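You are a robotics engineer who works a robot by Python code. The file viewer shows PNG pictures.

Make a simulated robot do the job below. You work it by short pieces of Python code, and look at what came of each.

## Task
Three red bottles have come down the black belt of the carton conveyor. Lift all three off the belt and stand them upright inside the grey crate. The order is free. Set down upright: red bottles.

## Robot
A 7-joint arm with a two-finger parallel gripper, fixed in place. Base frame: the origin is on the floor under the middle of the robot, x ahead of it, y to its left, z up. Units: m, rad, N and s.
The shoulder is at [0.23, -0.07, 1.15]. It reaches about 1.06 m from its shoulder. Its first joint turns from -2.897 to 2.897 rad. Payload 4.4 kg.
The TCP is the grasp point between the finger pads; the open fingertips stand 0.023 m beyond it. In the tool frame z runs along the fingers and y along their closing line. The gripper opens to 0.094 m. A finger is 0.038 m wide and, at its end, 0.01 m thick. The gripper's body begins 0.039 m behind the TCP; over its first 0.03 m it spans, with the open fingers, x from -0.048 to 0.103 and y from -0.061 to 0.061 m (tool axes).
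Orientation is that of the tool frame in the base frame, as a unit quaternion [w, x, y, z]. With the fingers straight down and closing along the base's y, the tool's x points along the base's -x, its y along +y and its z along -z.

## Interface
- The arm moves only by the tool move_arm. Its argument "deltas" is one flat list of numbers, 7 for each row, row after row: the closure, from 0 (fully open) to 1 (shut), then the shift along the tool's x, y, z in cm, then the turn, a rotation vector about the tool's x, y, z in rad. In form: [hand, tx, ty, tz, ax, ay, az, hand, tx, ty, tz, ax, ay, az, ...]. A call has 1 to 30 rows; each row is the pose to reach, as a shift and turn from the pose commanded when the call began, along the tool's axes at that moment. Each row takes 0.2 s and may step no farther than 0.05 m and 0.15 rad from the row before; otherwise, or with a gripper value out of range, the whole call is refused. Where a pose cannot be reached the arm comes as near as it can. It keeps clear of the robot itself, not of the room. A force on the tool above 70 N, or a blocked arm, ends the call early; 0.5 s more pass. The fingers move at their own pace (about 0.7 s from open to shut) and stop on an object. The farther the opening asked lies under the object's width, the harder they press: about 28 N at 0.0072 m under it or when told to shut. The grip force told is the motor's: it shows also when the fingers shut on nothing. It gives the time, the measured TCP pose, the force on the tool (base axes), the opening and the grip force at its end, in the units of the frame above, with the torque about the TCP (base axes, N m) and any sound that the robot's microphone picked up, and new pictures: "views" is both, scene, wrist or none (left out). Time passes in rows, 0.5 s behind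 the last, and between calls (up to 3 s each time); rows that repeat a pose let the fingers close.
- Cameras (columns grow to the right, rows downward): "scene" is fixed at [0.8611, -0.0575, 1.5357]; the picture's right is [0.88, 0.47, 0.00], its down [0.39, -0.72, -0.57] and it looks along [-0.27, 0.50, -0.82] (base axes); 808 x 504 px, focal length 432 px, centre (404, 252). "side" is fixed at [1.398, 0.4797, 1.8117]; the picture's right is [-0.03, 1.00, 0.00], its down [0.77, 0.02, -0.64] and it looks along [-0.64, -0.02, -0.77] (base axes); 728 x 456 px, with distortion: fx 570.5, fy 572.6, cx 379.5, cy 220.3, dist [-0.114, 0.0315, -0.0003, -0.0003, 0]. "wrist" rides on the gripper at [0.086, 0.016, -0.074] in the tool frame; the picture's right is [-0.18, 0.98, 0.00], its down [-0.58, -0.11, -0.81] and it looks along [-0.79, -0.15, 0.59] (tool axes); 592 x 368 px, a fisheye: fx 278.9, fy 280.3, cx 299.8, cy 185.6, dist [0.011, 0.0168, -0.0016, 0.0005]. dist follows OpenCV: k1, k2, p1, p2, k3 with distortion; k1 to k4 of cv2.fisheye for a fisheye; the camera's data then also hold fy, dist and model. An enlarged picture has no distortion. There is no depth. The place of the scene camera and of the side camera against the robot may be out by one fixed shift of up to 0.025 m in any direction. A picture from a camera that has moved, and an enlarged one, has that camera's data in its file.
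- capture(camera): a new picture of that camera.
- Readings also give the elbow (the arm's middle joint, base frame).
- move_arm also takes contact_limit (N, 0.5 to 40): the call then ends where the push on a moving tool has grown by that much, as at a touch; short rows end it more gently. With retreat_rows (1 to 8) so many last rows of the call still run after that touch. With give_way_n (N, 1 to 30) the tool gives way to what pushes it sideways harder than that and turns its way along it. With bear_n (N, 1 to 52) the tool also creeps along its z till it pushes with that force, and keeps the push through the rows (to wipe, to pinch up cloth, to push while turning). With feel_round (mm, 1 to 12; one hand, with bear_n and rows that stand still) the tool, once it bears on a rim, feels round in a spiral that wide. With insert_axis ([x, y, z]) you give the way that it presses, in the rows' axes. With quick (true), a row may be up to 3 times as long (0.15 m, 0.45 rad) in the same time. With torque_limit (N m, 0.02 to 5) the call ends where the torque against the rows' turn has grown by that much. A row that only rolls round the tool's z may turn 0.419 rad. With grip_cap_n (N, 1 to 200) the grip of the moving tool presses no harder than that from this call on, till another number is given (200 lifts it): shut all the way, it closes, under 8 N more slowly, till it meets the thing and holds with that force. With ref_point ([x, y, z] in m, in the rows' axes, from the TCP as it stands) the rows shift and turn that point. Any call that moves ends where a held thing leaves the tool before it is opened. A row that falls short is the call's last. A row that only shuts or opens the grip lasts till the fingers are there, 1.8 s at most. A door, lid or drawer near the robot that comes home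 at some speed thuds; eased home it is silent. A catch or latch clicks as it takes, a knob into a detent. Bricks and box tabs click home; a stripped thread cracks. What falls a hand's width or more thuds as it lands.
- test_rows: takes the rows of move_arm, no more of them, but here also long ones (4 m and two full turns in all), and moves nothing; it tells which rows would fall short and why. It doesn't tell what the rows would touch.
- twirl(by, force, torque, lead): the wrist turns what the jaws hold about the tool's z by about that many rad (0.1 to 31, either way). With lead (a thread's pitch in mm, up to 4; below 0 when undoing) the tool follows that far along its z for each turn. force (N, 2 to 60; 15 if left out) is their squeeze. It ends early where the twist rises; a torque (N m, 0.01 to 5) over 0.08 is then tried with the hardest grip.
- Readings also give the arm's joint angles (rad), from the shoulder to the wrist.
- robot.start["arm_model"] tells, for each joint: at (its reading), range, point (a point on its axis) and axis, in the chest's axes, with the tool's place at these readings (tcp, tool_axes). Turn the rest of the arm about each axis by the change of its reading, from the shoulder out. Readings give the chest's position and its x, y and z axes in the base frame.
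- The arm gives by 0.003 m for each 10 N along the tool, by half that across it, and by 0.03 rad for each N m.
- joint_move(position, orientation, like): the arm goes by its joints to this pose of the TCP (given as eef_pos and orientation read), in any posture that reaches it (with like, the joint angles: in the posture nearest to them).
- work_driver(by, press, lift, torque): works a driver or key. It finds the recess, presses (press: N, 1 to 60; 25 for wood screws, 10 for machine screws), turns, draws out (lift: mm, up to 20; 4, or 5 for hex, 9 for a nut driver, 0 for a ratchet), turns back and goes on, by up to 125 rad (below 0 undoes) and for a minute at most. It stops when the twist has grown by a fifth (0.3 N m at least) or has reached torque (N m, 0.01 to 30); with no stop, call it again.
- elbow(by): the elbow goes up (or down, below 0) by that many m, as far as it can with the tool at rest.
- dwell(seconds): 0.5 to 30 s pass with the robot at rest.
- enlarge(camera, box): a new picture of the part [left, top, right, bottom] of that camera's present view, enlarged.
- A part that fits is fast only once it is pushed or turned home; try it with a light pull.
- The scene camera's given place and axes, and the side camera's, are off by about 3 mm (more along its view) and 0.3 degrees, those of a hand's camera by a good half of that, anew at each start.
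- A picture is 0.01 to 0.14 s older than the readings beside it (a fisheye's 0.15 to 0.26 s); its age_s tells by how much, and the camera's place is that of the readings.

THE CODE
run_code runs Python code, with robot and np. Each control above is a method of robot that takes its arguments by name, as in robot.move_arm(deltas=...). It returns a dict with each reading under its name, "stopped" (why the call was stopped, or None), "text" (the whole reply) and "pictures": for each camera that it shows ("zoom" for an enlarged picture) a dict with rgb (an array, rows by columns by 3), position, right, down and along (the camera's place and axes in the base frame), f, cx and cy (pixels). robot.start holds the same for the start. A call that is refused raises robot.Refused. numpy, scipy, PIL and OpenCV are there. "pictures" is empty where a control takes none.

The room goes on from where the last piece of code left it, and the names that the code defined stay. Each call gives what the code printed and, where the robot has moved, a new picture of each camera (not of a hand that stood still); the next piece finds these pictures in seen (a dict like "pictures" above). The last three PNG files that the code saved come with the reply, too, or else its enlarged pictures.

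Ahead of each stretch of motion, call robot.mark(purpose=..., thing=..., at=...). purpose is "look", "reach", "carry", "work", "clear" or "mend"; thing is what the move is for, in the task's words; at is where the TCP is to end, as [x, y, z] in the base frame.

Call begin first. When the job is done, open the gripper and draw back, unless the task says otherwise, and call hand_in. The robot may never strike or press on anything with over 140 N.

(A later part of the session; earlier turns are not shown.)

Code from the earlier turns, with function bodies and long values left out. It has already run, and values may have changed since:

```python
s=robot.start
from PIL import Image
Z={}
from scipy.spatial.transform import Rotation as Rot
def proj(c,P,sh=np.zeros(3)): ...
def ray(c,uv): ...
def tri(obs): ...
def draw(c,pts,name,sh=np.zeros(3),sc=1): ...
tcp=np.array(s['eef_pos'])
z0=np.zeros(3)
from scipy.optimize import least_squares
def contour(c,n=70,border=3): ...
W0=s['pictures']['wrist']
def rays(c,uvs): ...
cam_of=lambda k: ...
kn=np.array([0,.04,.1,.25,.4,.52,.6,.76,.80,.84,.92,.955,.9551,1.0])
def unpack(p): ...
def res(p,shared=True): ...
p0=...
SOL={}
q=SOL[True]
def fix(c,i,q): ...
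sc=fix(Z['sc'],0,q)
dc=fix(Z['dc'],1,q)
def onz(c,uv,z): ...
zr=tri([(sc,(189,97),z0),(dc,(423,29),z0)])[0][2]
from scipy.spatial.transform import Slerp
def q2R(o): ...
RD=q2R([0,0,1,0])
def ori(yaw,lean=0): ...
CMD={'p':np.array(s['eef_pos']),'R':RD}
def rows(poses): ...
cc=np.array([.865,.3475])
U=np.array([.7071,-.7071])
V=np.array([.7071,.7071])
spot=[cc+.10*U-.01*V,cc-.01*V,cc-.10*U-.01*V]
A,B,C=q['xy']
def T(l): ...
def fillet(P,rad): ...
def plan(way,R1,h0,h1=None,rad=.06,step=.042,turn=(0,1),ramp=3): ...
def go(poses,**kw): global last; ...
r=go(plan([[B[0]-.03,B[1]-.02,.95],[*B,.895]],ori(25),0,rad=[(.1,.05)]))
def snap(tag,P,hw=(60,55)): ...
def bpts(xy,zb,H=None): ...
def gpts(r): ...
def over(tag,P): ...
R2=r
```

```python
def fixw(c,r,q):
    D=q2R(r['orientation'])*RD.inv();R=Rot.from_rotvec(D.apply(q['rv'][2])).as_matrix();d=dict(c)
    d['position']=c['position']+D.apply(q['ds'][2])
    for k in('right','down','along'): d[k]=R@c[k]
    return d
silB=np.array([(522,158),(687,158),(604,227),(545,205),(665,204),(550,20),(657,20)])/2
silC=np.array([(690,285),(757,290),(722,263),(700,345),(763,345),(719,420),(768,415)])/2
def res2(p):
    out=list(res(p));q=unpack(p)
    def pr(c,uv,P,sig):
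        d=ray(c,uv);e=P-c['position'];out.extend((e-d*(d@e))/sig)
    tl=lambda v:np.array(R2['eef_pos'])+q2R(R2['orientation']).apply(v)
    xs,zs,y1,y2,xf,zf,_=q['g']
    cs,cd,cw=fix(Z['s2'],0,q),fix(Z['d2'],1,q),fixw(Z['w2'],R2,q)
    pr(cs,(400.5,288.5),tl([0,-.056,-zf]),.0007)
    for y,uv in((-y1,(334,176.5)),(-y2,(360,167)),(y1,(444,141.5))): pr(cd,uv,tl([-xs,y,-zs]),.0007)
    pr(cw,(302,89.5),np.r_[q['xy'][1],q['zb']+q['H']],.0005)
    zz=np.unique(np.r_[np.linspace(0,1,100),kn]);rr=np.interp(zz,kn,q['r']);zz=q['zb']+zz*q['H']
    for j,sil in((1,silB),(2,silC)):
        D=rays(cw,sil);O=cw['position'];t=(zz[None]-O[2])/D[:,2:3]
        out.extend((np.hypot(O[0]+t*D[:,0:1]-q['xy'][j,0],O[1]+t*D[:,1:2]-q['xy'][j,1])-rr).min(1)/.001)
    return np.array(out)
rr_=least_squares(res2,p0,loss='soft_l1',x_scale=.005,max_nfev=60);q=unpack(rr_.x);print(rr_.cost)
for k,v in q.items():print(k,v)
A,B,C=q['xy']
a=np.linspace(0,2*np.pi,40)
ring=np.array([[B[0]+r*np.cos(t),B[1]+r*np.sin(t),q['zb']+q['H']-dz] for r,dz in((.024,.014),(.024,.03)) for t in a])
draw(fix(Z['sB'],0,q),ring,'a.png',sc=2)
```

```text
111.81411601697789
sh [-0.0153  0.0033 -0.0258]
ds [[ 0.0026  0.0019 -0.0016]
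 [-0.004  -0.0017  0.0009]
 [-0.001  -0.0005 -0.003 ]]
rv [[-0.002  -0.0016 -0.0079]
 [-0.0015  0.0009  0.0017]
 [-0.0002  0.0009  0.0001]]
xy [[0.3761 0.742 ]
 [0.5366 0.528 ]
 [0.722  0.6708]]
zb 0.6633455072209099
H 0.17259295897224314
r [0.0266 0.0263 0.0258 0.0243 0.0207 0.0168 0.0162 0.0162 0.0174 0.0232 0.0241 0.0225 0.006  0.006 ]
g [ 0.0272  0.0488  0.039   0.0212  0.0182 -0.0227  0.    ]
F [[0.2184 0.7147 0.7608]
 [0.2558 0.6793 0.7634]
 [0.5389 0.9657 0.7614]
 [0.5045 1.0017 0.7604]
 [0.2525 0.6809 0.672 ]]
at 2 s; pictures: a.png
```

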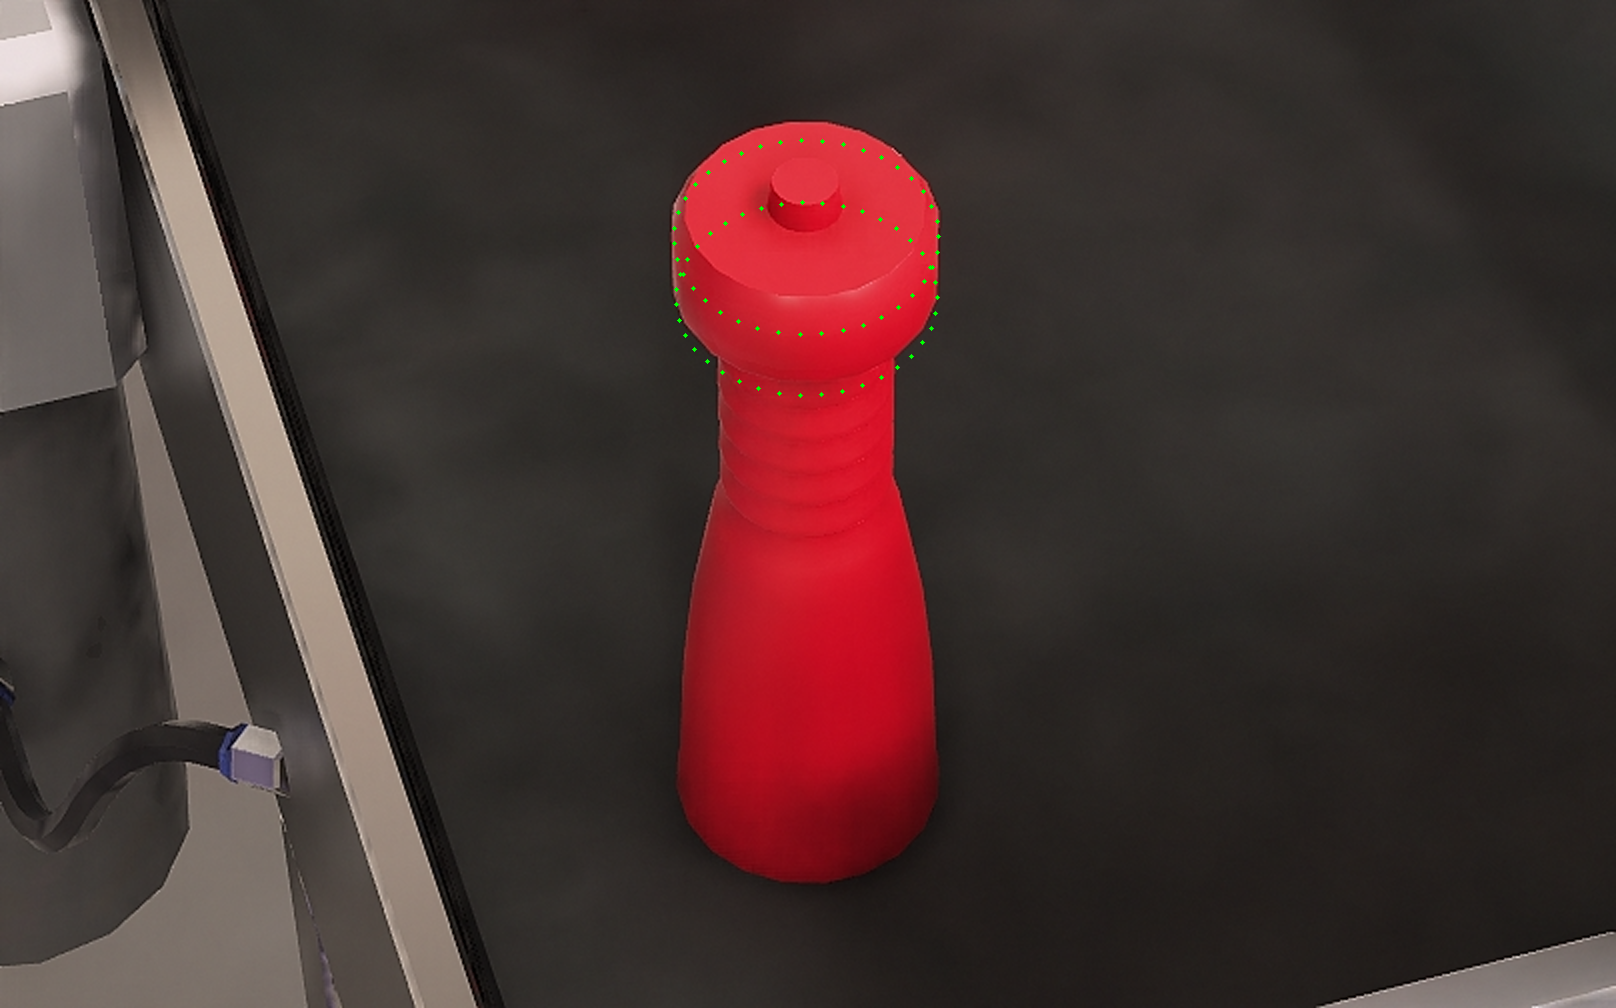

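```python
ZG=.817
g=np.r_[B+[.0003,.0006],ZG]
P=plan([g],ori(25),0,.2,step=.03,ramp=2)
P+=[(1,g,ori(25))]
r=go(P,grip_cap_n=20)
snap('3',[*B,.78],(65,55))
Image.fromarray(Z['s3']['rgb']).save('a.png');Image.fromarray(Z['d3']['rgb']).save('b.png')
```

```text
{'stopped': None, 't': 5.7, 'eef_pos': [0.5362, 0.5271, 0.8183], 'orientation': [-0.001, -0.218, 0.976, 0.0], 'contact_force': [0.1, -0.9, 0.2], 'ft_torque': [0.03, -0.01, -0.01], 'width': 0.048, 'grasp_force': 18.0, 'joint angles': [-1.023, 1.077, 0.11, 1.553, -0.197, 0.522, 0.805], "joints allow a turn about the tool's z of": [3.142, -4.363]}
   err [-0.0007 -0.0015  0.0013] [-0.0004  0.002   0.0032]
at 6 s; pictures: scene, wrist, side, a.png, b.png
```

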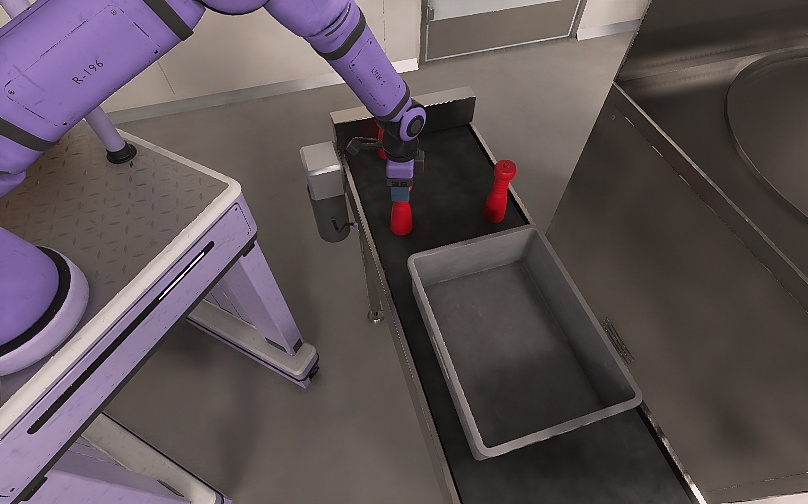

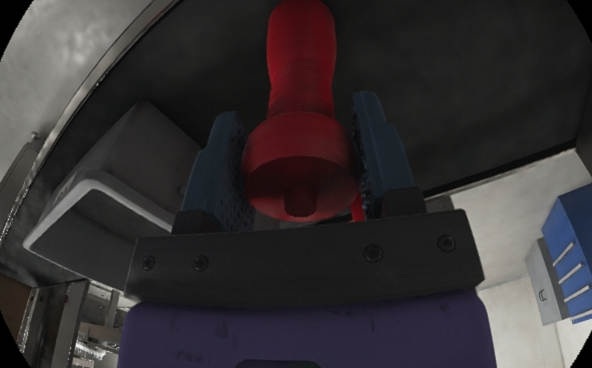

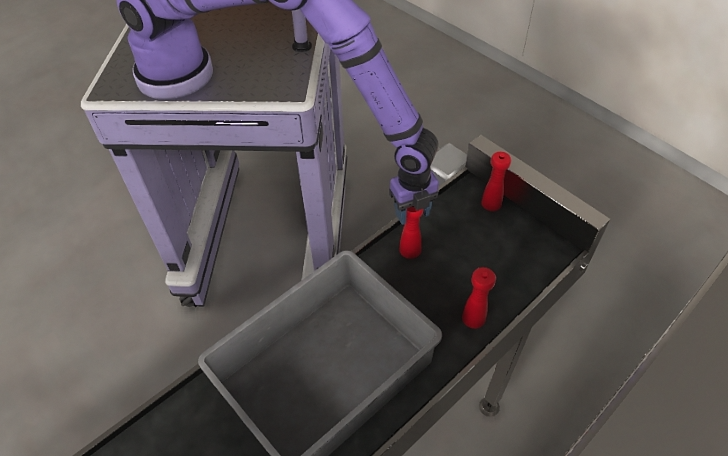

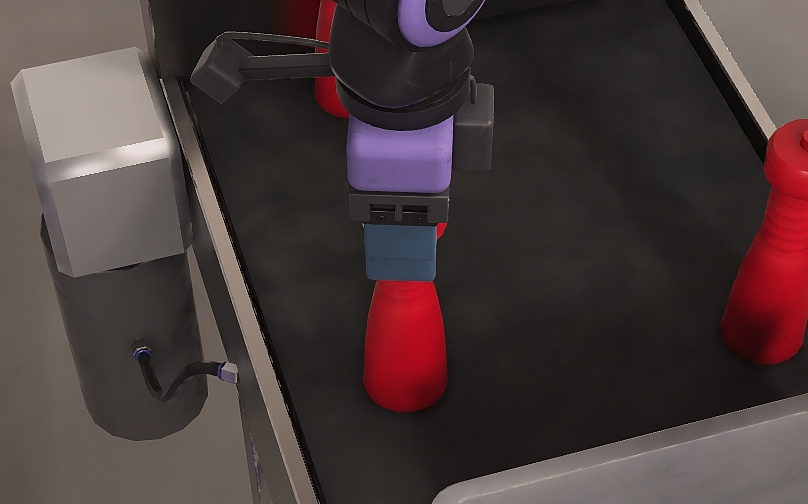

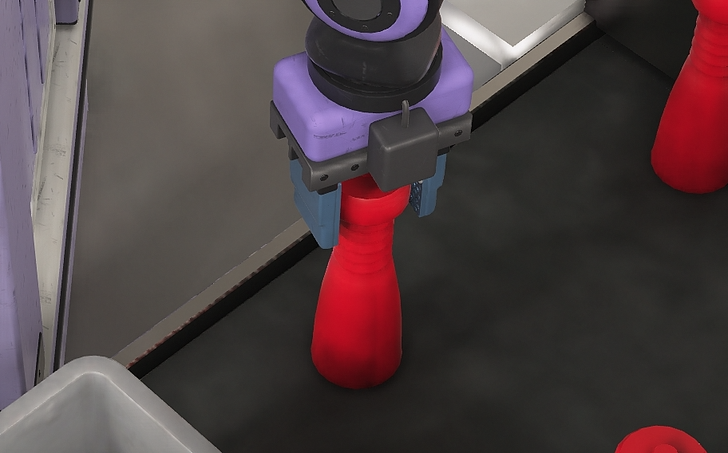

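```python
ZT=.98
robot.mark(purpose='carry',thing='red bottle',at=[float(spot[0][0]),float(spot[0][1]),.822])
P=plan([[*CMD['p'][:2],ZT],[*spot[0],ZT],[*spot[0],.836]],ori(25),1,rad=.09,step=.045)
print(len(P))
r=go(P)
snap('4',[*spot[0],.76],(90,70))
draw(fix(Z['s4'],0,q),bpts(r['eef_pos'][:2],q['zb']+r['eef_pos'][2]-.8183),'a.png');draw(fix(Z['d4'],1,q),bpts(r['eef_pos'][:2],q['zb']+r['eef_pos'][2]-.8183),'b.png')
```

```text
19
{'stopped': None, 't': 10.0, 'eef_pos': [0.9273, 0.268, 0.8372], 'orientation': [-0.001, -0.218, 0.976, 0.0], 'contact_force': [-0.1, -0.1, -0.3], 'ft_torque': [0.03, -0.03, 0.0], 'width': 0.048, 'grasp_force': 18.0, 'joint angles': [-0.368, 1.211, 0.159, 1.148, -0.209, 0.798, 0.133], "joints allow a turn about the tool's z of": [3.491, -3.491]}
   err [-0.0013 -0.0017  0.0012] [-0.0004  0.002   0.0032]
at 10 s; pictures: scene, wrist, side, a.png, b.png
```

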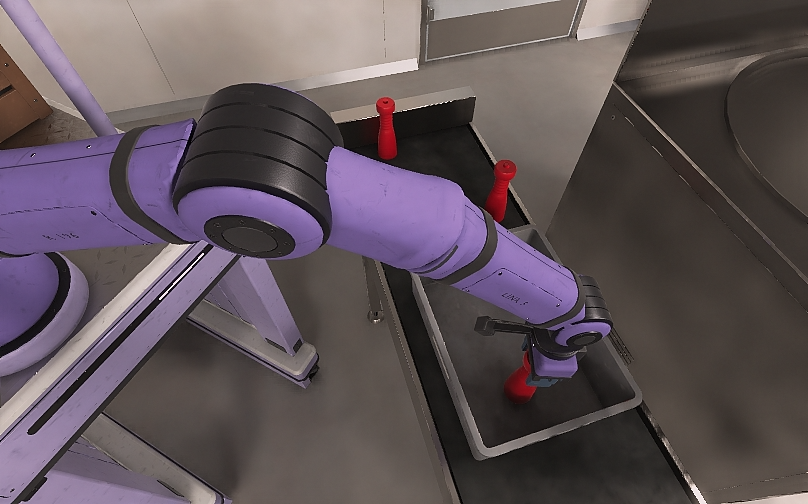

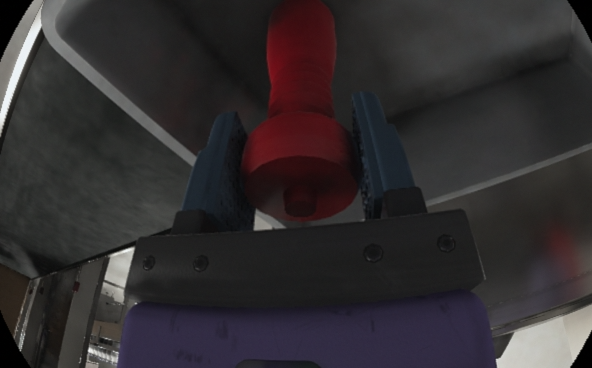

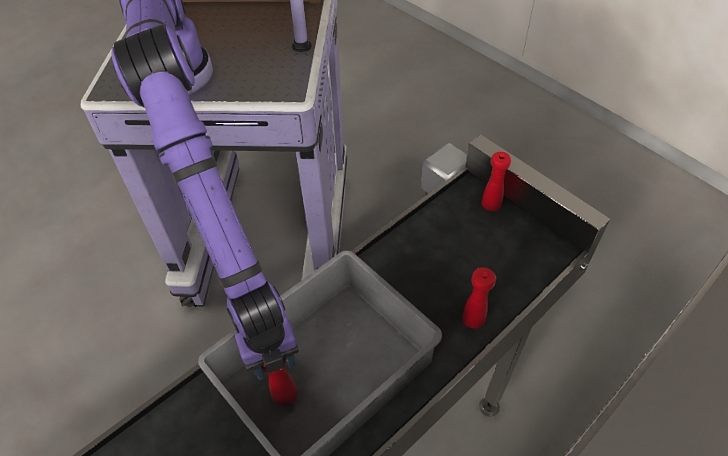

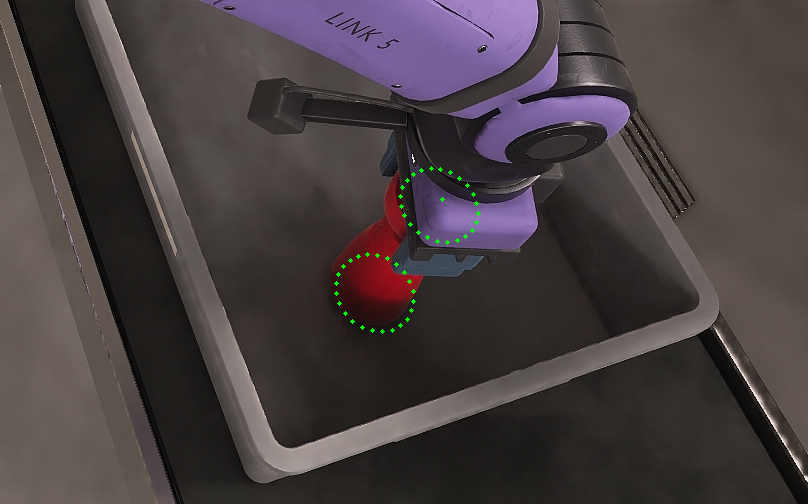

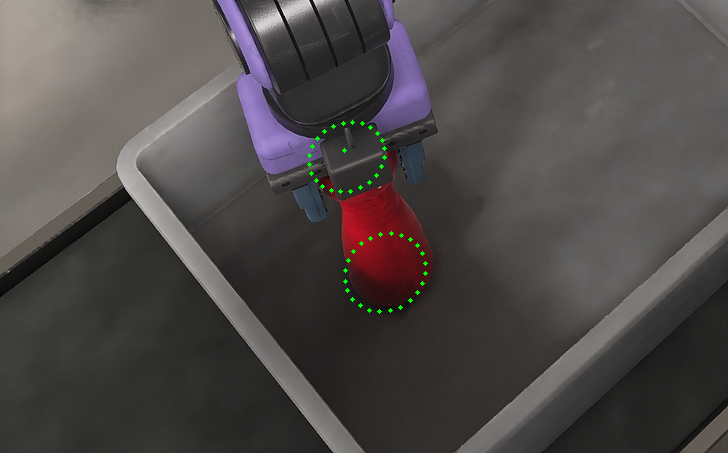

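```python
p=CMD['p'].copy();Rr=CMD['R']
P=[(1,np.r_[p[:2],z],Rr) for z in(.8315,.828,.826,.824,.822,.820,.818,.816)]
r=go(P,contact_limit=3);print(r['text'])
```

```text
{'stopped': "stopped in row 8: the force on the tool changed by as much as was asked; the commanded pose now lies on the row's line, as far along as the tool got", 't': 12.2, 'eef_pos': [0.9276, 0.2684, 0.8203], 'orientation': [0.0, -0.218, 0.976, 0.0], 'contact_force': [-0.2, -0.1, 0.2], 'ft_torque': [-0.03, -0.03, 0.01], 'width': 0.048, 'grasp_force': 17.6, 'joint angles': [-0.372, 1.239, 0.157, 1.129, -0.211, 0.787, 0.133], "joints allow a turn about the tool's z of": [3.491, -3.491], 'stopped in row 8': "the force on the tool changed by as much as was asked; the commanded pose now lies on the row's line, as far along as the tool got"}
   err [0. 0. 0.] [0. 0. 0.]
t: 12.2
eef_pos: [0.9276, 0.2684, 0.8203]
orientation: [0.0, -0.218, 0.976, 0.0]
contact_force: [-0.2, -0.1, 0.2]
ft_torque: [-0.03, -0.03, 0.01]
width: 0.048
grasp_force: 17.6
joint angles: [-0.372, 1.239, 0.157, 1.129, -0.211, 0.787, 0.133]
elbow: [0.6525, 0.1, 1.2638]
joints allow a turn about the tool's z of: [3.491, -3.491]
chest position: [0.2314, -0.0004, 1.1488]
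chest axes: [[1.0, 0.0, -0.0016], [0.0, 1.0, -0.0003], [0.0016, 0.0003, 1.0]]
stopped in row 8: the force on the tool changed by as much as was asked; the commanded pose now lies on the row's line, as far along as the tool got
at 12 s; pictures: scene, wrist, side
```

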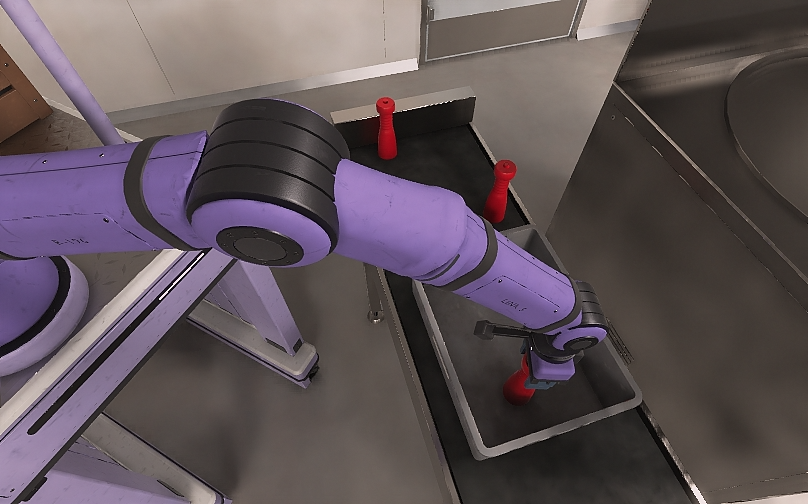

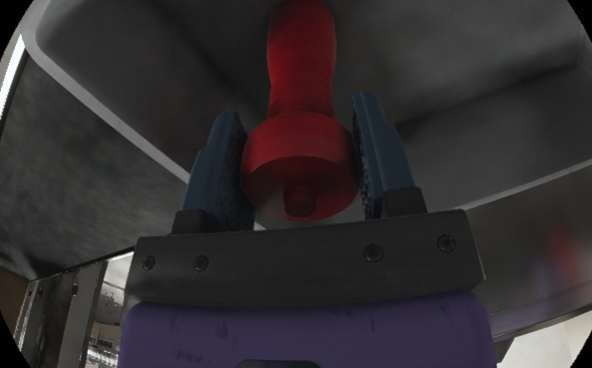

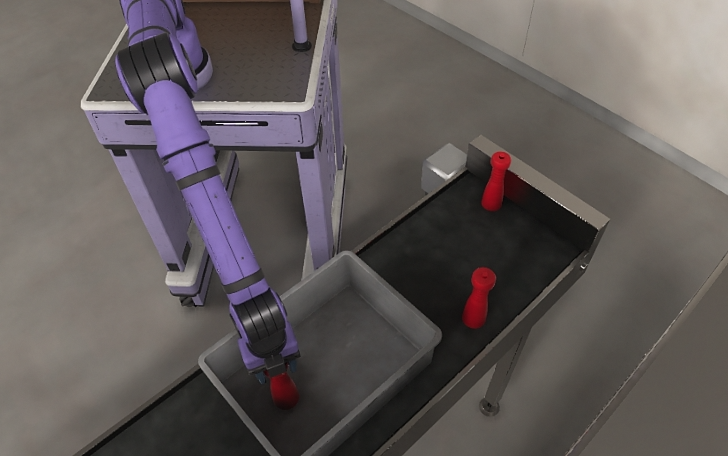

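```python
p=CMD['p'].copy();Rr=CMD['R']
robot.mark(purpose='clear',thing='red bottle',at=[float(p[0]),float(p[1]),.89])
r=go([(.12,p,Rr)]+plan([[*p[:2],.89]],Rr,.12,step=.035,ramp=2))
assert not r['stopped'] and r['width']>.075
RC=ori(50,15);gC=np.r_[C+[.001,.001],ZG];preC=gC-RC.apply([0,0,.075])
robot.mark(purpose='reach',thing='red bottle',at=[float(x) for x in gC])
mid=(CMD['p']+preC)/2;mid[2]=.96
r=go(plan([mid,preC],RC,.12,rad=.3,step=.045))
snap('5',[*C,.82],(85,70));R5=r
Z['w5f']=fixw(Z['w5'],r,q)
PP=np.vstack([bpts(C,q['zb']),gpts(r)]);over('5',PP);draw(Z['w5f'],PP,'c.png',sc=2)
```

```text
{'stopped': None, 't': 13.8, 'eef_pos': [0.9279, 0.268, 0.8911], 'orientation': [-0.001, -0.219, 0.976, 0.0], 'contact_force': [-0.4, 0.0, 0.5], 'ft_torque': [-0.02, 0.01, -0.04], 'width': 0.083, 'grasp_force': 0.1, 'joint angles': [-0.365, 1.129, 0.164, 1.178, -0.199, 0.85, 0.127], "joints allow a turn about the tool's z of": [3.491, -3.491]}
   err [ 0.0003 -0.0004  0.0011] [-0.0004  0.002   0.002 ]
{'stopped': None, 't': 17.5, 'eef_pos': [0.7138, 0.6568, 0.8911], 'orientation': [0.117, -0.415, 0.9, 0.055], 'contact_force': [-1.2, 0.3, 0.1], 'ft_torque': [-0.04, 0.0, 0.0], 'width': 0.083, 'grasp_force': 0.1, 'joint angles': [-0.916, 1.262, 0.182, 0.894, -0.288, 0.747, 0.272], "joints allow a turn about the tool's z of": [3.142, -3.491]}
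   err [ 0.0033 -0.0002  0.0017] [-0.0006  0.003  -0.0083]
at 17 s; pictures: scene, wrist, side, a.png, b.png, c.png
```

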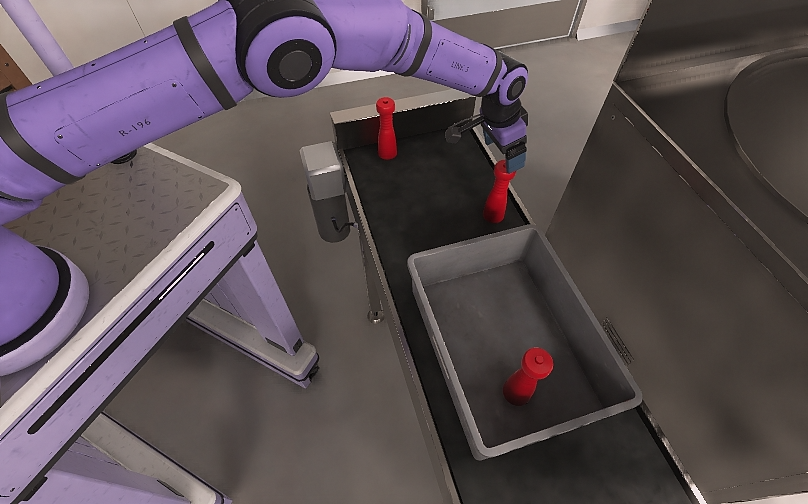

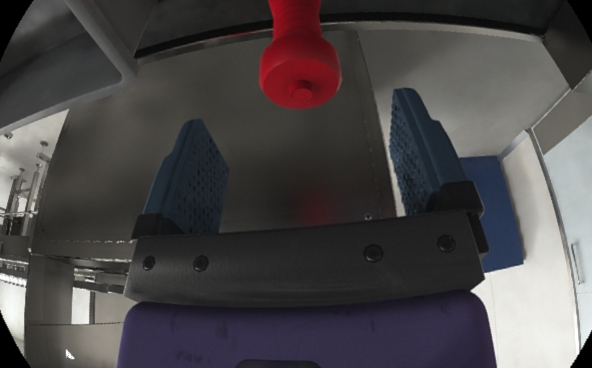

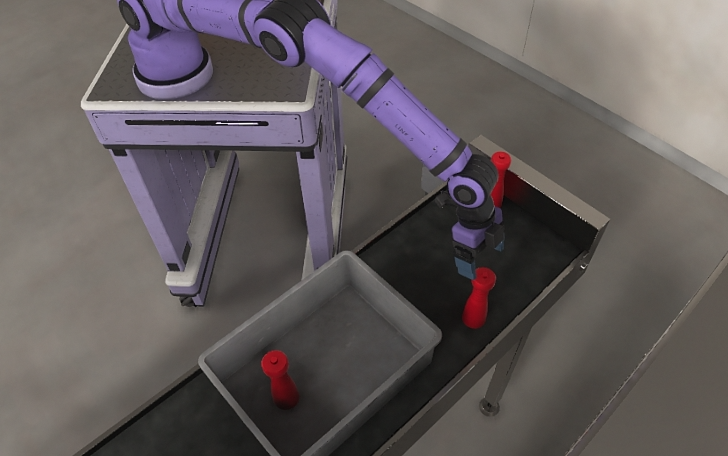

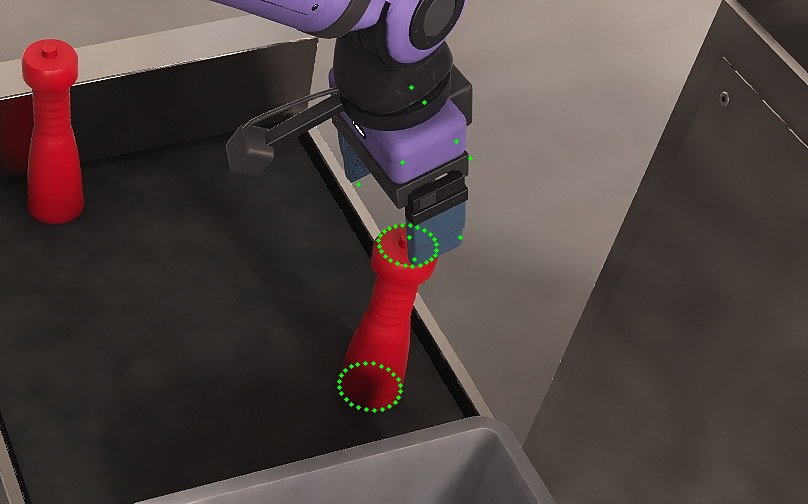

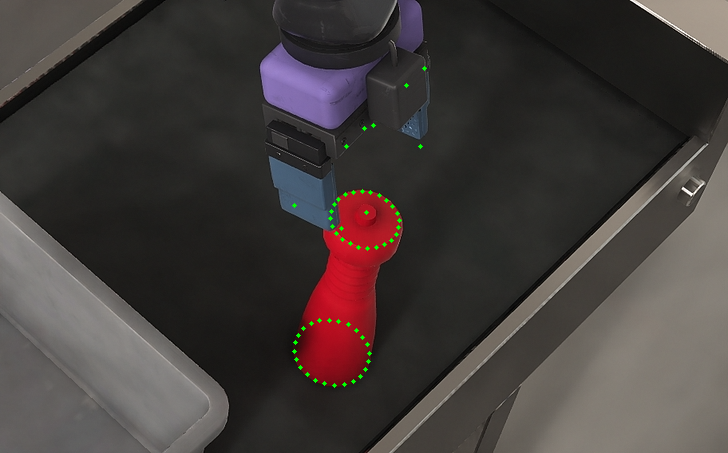

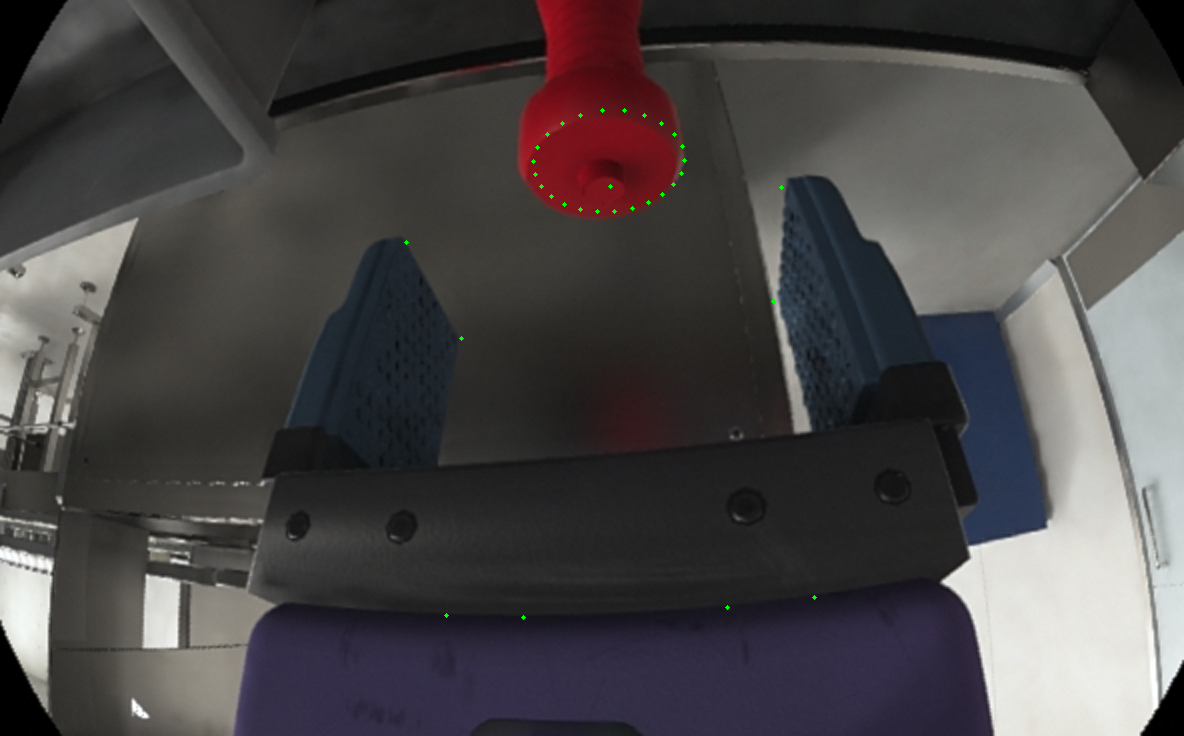

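```python
top=q['zb']+q['H']
Cw=onz(Z['w5f'],(302,94.5),top);print(Cw,C)
gC=np.r_[Cw[:2],ZG+.0005]
CMD['p']=np.array(R5['eef_pos'])
robot.mark(purpose='reach',thing='red bottle',at=[float(x) for x in gC])
P=plan([gC],RC,.12,.2,step=.03,ramp=2)+[(1,gC,RC)]
r=go(P);GC=r
snap('6',[*C,.78],(65,55))
Image.fromarray(Z['s6']['rgb']).save('a.png');Image.fromarray(Z['d6']['rgb']).save('b.png')
```

```text
[0.724  0.6702 0.8359] [0.722  0.6708]
{'stopped': None, 't': 21.2, 'eef_pos': [0.7224, 0.6701, 0.8159], 'orientation': [0.117, -0.417, 0.9, 0.054], 'contact_force': [-0.2, -0.8, 2.3], 'ft_torque': [-0.06, 0.01, 0.0], 'width': 0.0475, 'grasp_force': 16.9, 'joint angles': [-0.932, 1.443, 0.183, 0.681, -0.284, 0.775, 0.244], "joints allow a turn about the tool's z of": [3.142, -3.491]}
   err [-0.0016 -0.0001 -0.0016] [-0.0029  0.0019 -0.0049]
at 21 s; pictures: scene, wrist, side, a.png, b.png
```

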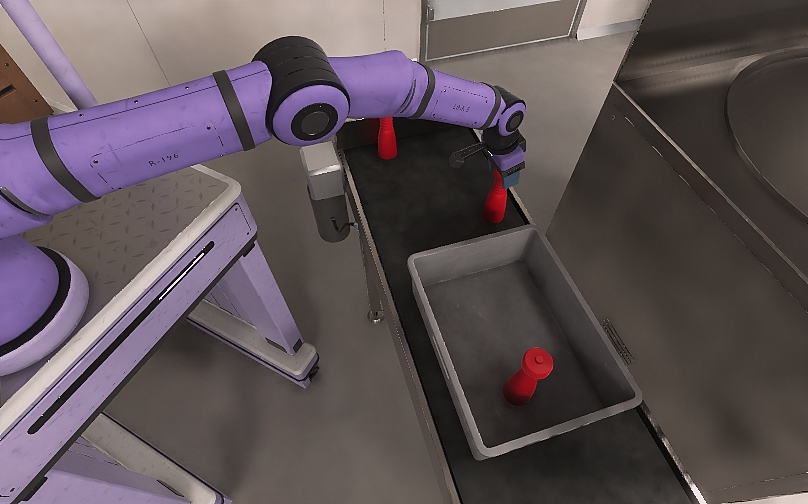

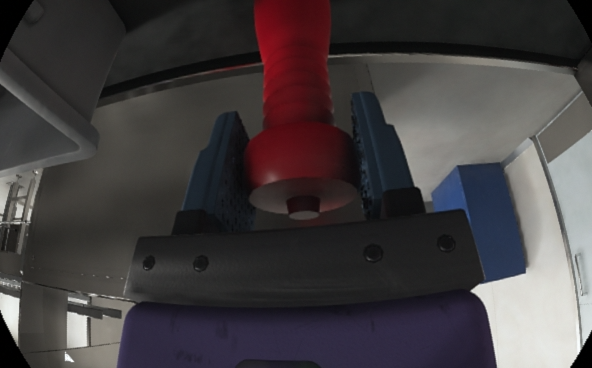

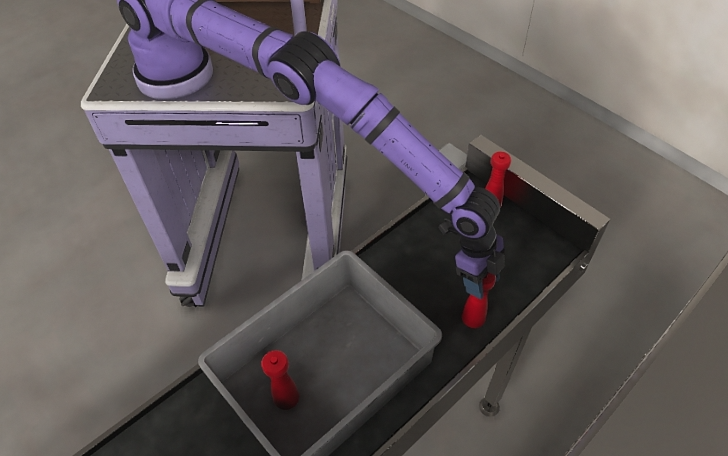

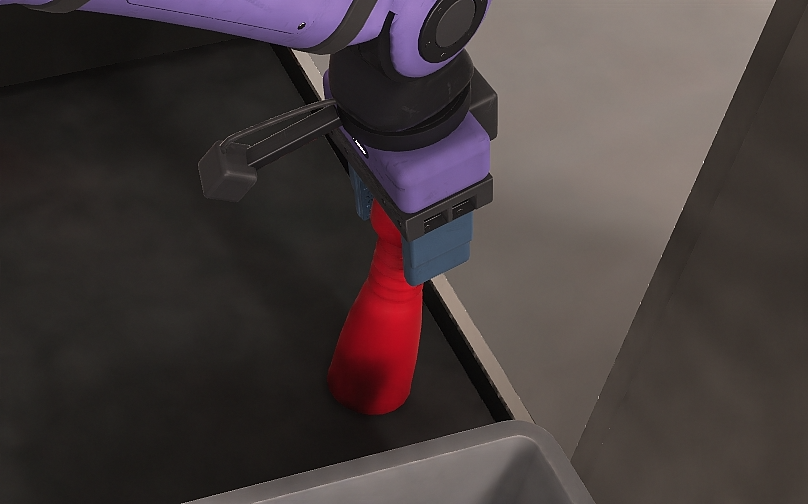

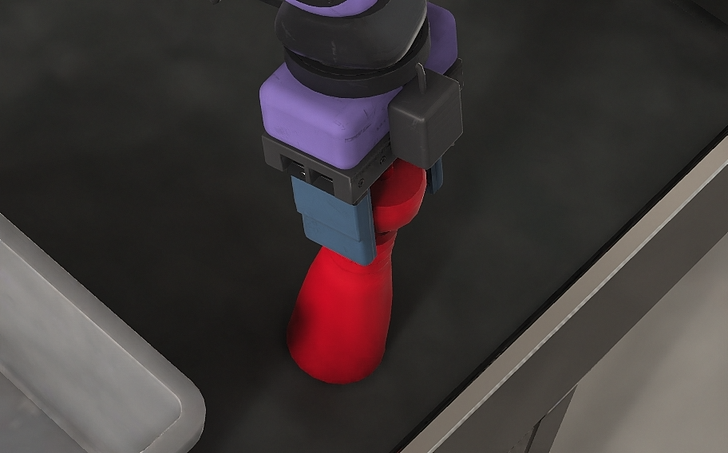

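```python
CMD['p']=np.array(r['eef_pos'])
robot.mark(purpose='carry',thing='red bottle',at=[float(spot[1][0]),float(spot[1][1]),.819])
P=plan([[*CMD['p'][:2],ZT],[*spot[1],ZT],[*spot[1],.828]],RC,1,rad=.08,step=.045)
r=go(P)
assert not r['stopped'] and r['width']>.044
def touch():
    p=CMD['p'].copy();Rr=CMD['R']
    return go([(1,p-[0,0,.0022*(i+1)],Rr) for i in range(9)],contact_limit=3)
r=touch()
snap('7',[*spot[1],.76],(90,70))
PP=bpts(r['eef_pos'][:2],q['zb']+r['eef_pos'][2]-.8159)
draw(fix(Z['s7'],0,q),PP,'a.png');draw(fix(Z['d7'],1,q),PP,'b.png')
```

```text
{'stopped': None, 't': 25.1, 'eef_pos': [0.8571, 0.34, 0.828], 'orientation': [0.117, -0.417, 0.9, 0.053], 'contact_force': [0.1, -0.5, -0.9], 'ft_torque': [0.0, -0.02, 0.0], 'width': 0.0475, 'grasp_force': 16.0, 'joint angles': [-0.417, 1.127, 0.23, 1.429, -0.326, 0.367, -0.084], "joints allow a turn about the tool's z of": [4.189, -3.491]}
   err [-0.0008 -0.0004  0.    ] [-0.0047  0.0011 -0.0052]
{'stopped': "stopped in row 6: the force on the tool changed by as much as was asked; the commanded pose now lies on the row's line, as far along as the tool got", 't': 26.7, 'eef_pos': [0.8586, 0.3401, 0.8198], 'orientation': [0.117, -0.417, 0.9, 0.053], 'contact_force': [-0.1, 0.1, 1.0], 'ft_torque': [0.0, 0.01, -0.02], 'width': 0.0475, 'grasp_force': 16.3, 'joint angles': [-0.417, 1.141, 0.227, 1.421, -0.326, 0.361, -0.086], "joints allow a turn about the tool's z of": [4.189, -3.491], 'stopped in row 6': "the force on the tool changed by as much as was asked; the commanded pose now lies on the row's line, as far along as the tool got"}
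   err [0. 0. 0.] [0. 0. 0.]
at 27 s; pictures: scene, wrist, side, a.png, b.png
```

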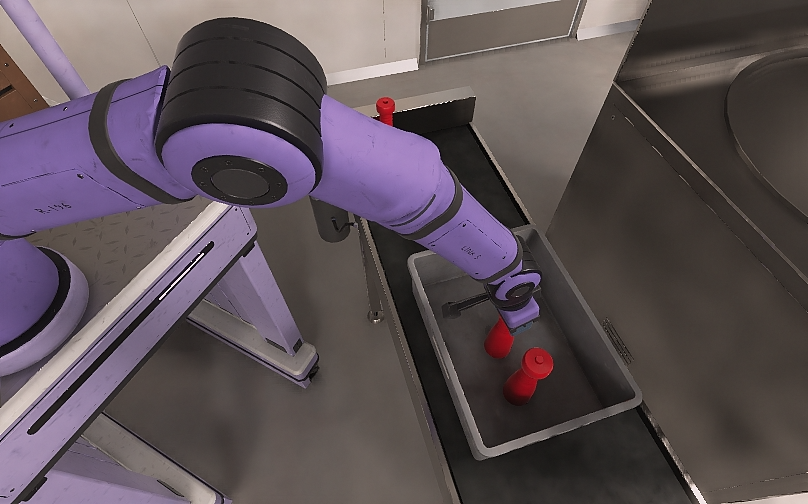

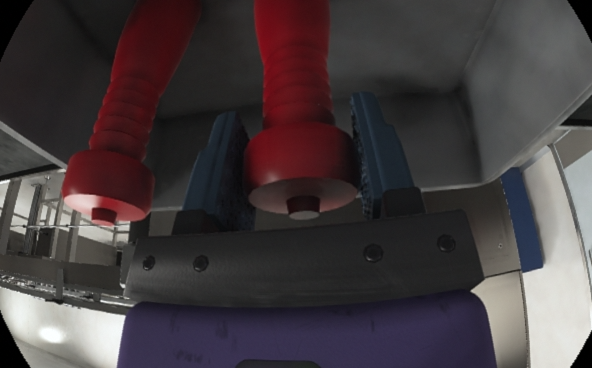

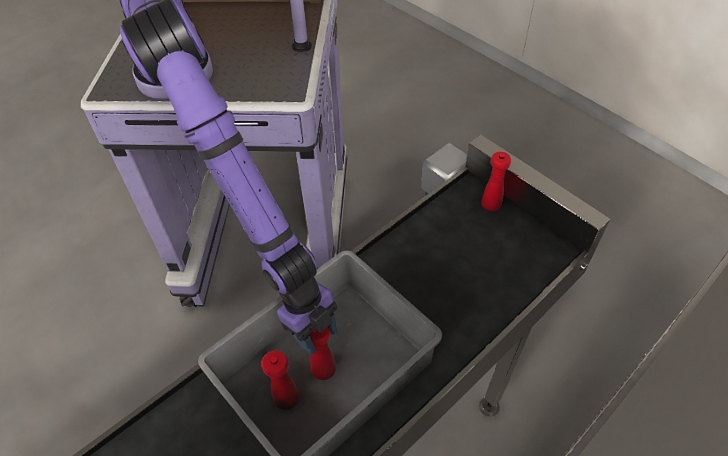

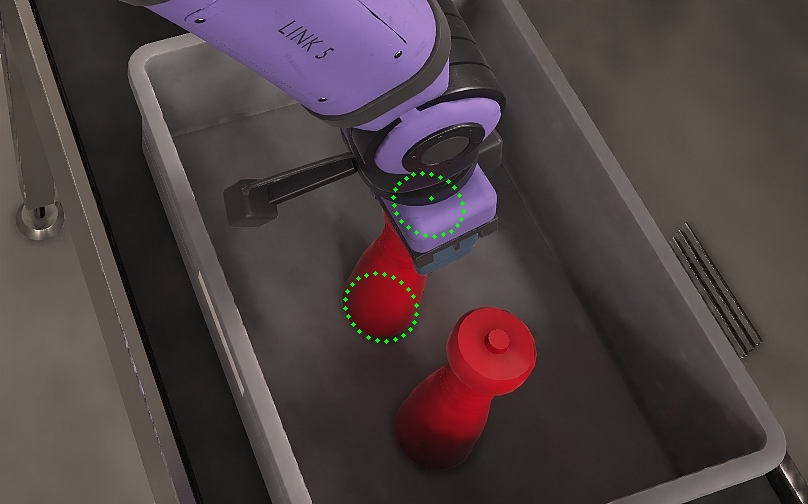

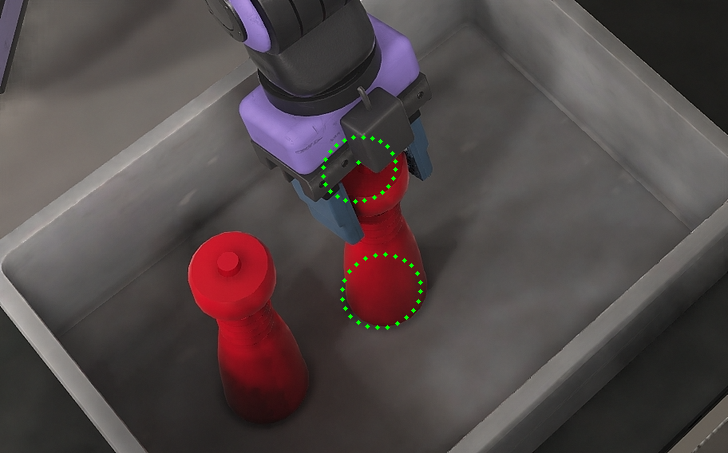

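```python
pole,e=tri([(fix(s['pictures']['scene'],0,q),(120,152),z0),(fix(s['pictures']['side'],1,q),(301,44),z0)]);print(pole,e)
d=A-[.23,-.07];d/=np.linalg.norm(d);w=pole[:2]-[.23,-.07];clr=abs(d[0]*w[1]-d[1]*w[0]);print('pole off arm plane',clr)
assert clr>.15
p=CMD['p'].copy();Rr=CMD['R'];up=p-Rr.apply([0,0,.075])
robot.mark(purpose='clear',thing='red bottle',at=[float(x) for x in up])
r=go([(.15,p,Rr)]+plan([up],Rr,.15,step=.035,ramp=2))
assert not r['stopped'] and r['width']>.072
RA=ori(55,0);gA=np.r_[A,ZG];preA=gA+[0,0,.075]
robot.mark(purpose='reach',thing='red bottle',at=[float(x) for x in gA])
mid=(CMD['p']+preA)/2;mid[2]=.96
r=go(plan([mid,preA],RA,.15,.12,rad=.4,step=.045))
snap('8',[*A,.82],(70,65));R8=r
Z['w8f']=fixw(Z['w8'],r,q)
PP=np.vstack([bpts(A,q['zb']),gpts(r)]);over('8',PP);draw(Z['w8f'],PP,'c.png',sc=2)
```

```text
[0.1075 0.2356 0.9596] [7.495749012836006e-06, 7.495749012689207e-06]
pole off arm plane 0.1746491737747719
{'stopped': None, 't': 28.4, 'eef_pos': [0.8444, 0.3254, 0.8934], 'orientation': [0.117, -0.417, 0.9, 0.053], 'contact_force': [-0.5, 0.2, 0.2], 'ft_torque': [-0.04, 0.0, 0.04], 'width': 0.0795, 'grasp_force': 0.0, 'joint angles': [-0.389, 0.993, 0.25, 1.539, -0.312, 0.393, -0.089], "joints allow a turn about the tool's z of": [4.189, -3.491]}
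   err [-0.0017 -0.0002  0.0011] [0. 0. 0.]
{'stopped': None, 't': 32.1, 'eef_pos': [0.3721, 0.7408, 0.8952], 'orientation': [0.001, -0.462, 0.887, 0.001], 'contact_force': [-0.6, -0.6, -0.7], 'ft_torque': [-0.01, 0.01, 0.03], 'width': 0.0827, 'grasp_force': 0.0, 'joint angles': [-1.328, 1.236, 0.164, 0.925, -0.185, 0.988, 0.525], "joints allow a turn about the tool's z of": [2.793, -3.84]}
   err [-0.004  -0.0012  0.0032] [ 0.0027 -0.0009  0.0005]
at 32 s; pictures: scene, wrist, side, a.png, b.png, c.png
```

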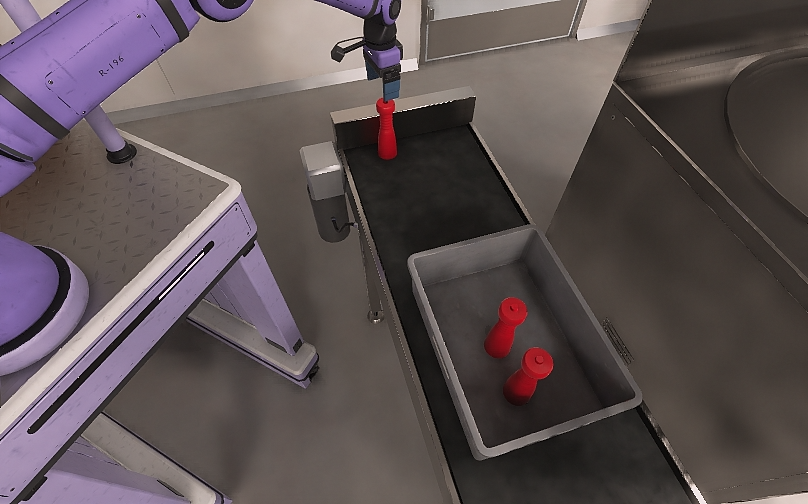

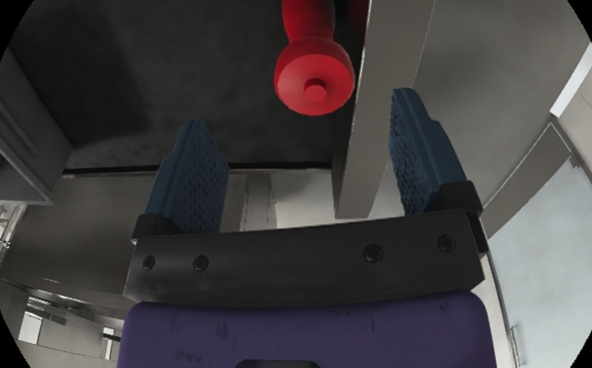

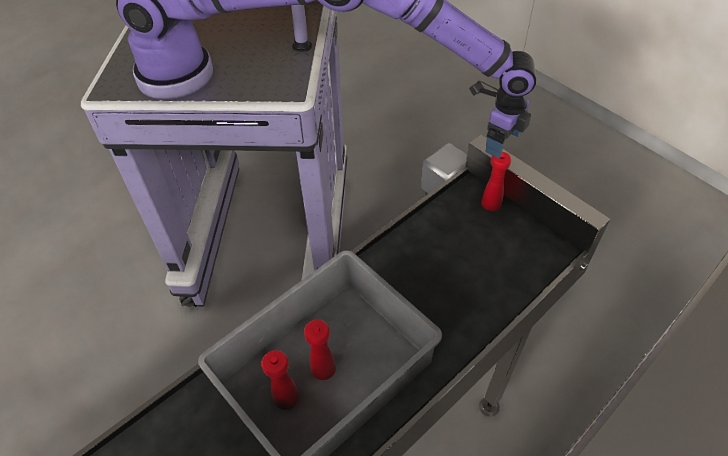

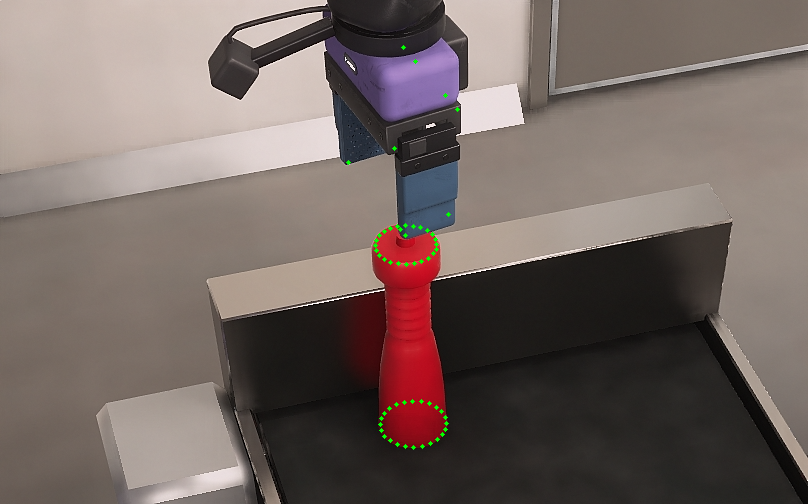

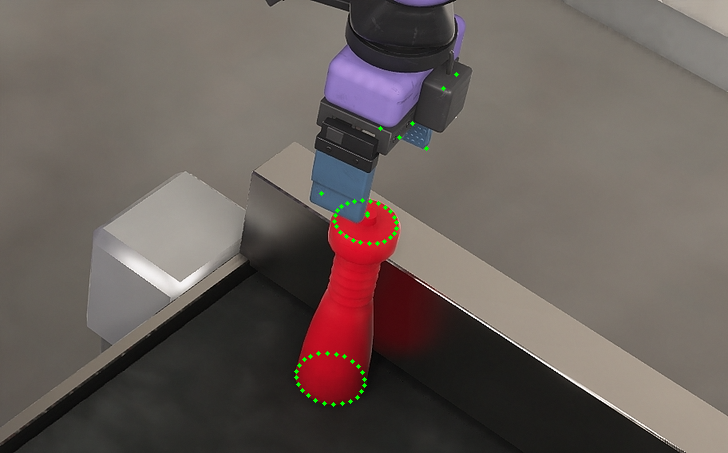

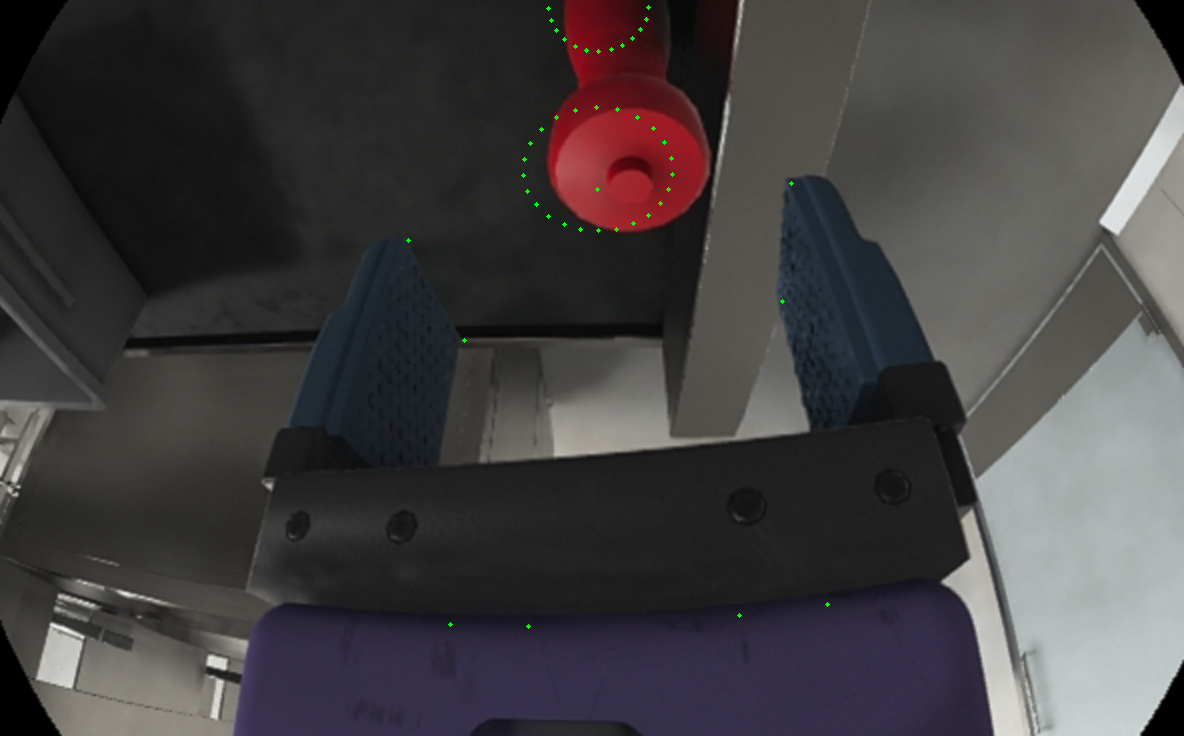

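```python
w0=fixw(W0,s,q)
WT=dict(w0);WT['position']=RD.inv().apply(w0['position']-tcp)
for k in('right','down','along'): WT[k]=RD.inv().apply(w0[k])
print('mount',WT['position'])
for nm,rr,uv,c in(('B',R2,(302,89.5),Z['w2']),('C',R5,(302,94.5),Z['w5']),('A',R8,(315.5,93),Z['w8'])):
    R=q2R(rr['orientation']);o=np.array(rr['eef_pos'])+R.apply(WT['position']);d=R.apply(ray(WT,uv))
    P=o+d*(top-o[2])/d[2]
    print(nm,P,'tool',R.inv().apply(P-rr['eef_pos']),'cam in tool',R.inv().apply(c['position']-rr['eef_pos']))
snap('9',[*A,.88],(42,38))
PP=np.vstack([bpts(A,q['zb']),gpts(R8)]);draw(fix(Z['s9'],0,q),PP,'a.png',sc=2);draw(fix(Z['d9'],1,q),PP,'b.png',sc=2)
print(Z['w9']['position'],Z['w8']['position'],seen['wrist']['position'])
```

```text
mount [ 0.0866  0.0156 -0.0725]
B [0.5375 0.5274 0.8359] tool [-0.001   0.0004  0.059 ] cam in tool [ 0.0855  0.0168 -0.0739]
C [0.7259 0.6709 0.8359] tool [-0.0038 -0.0002  0.0581] cam in tool [ 0.087   0.0169 -0.0749]
A [0.3689 0.7492 0.8359] tool [-0.0049  0.0074  0.0593] cam in tool [ 0.0845  0.0151 -0.0731]
[0.3112 0.68   0.9681] [0.3112 0.68   0.9681] [0.3112 0.68   0.9681]
at 32 s; pictures: a.png, b.png
```

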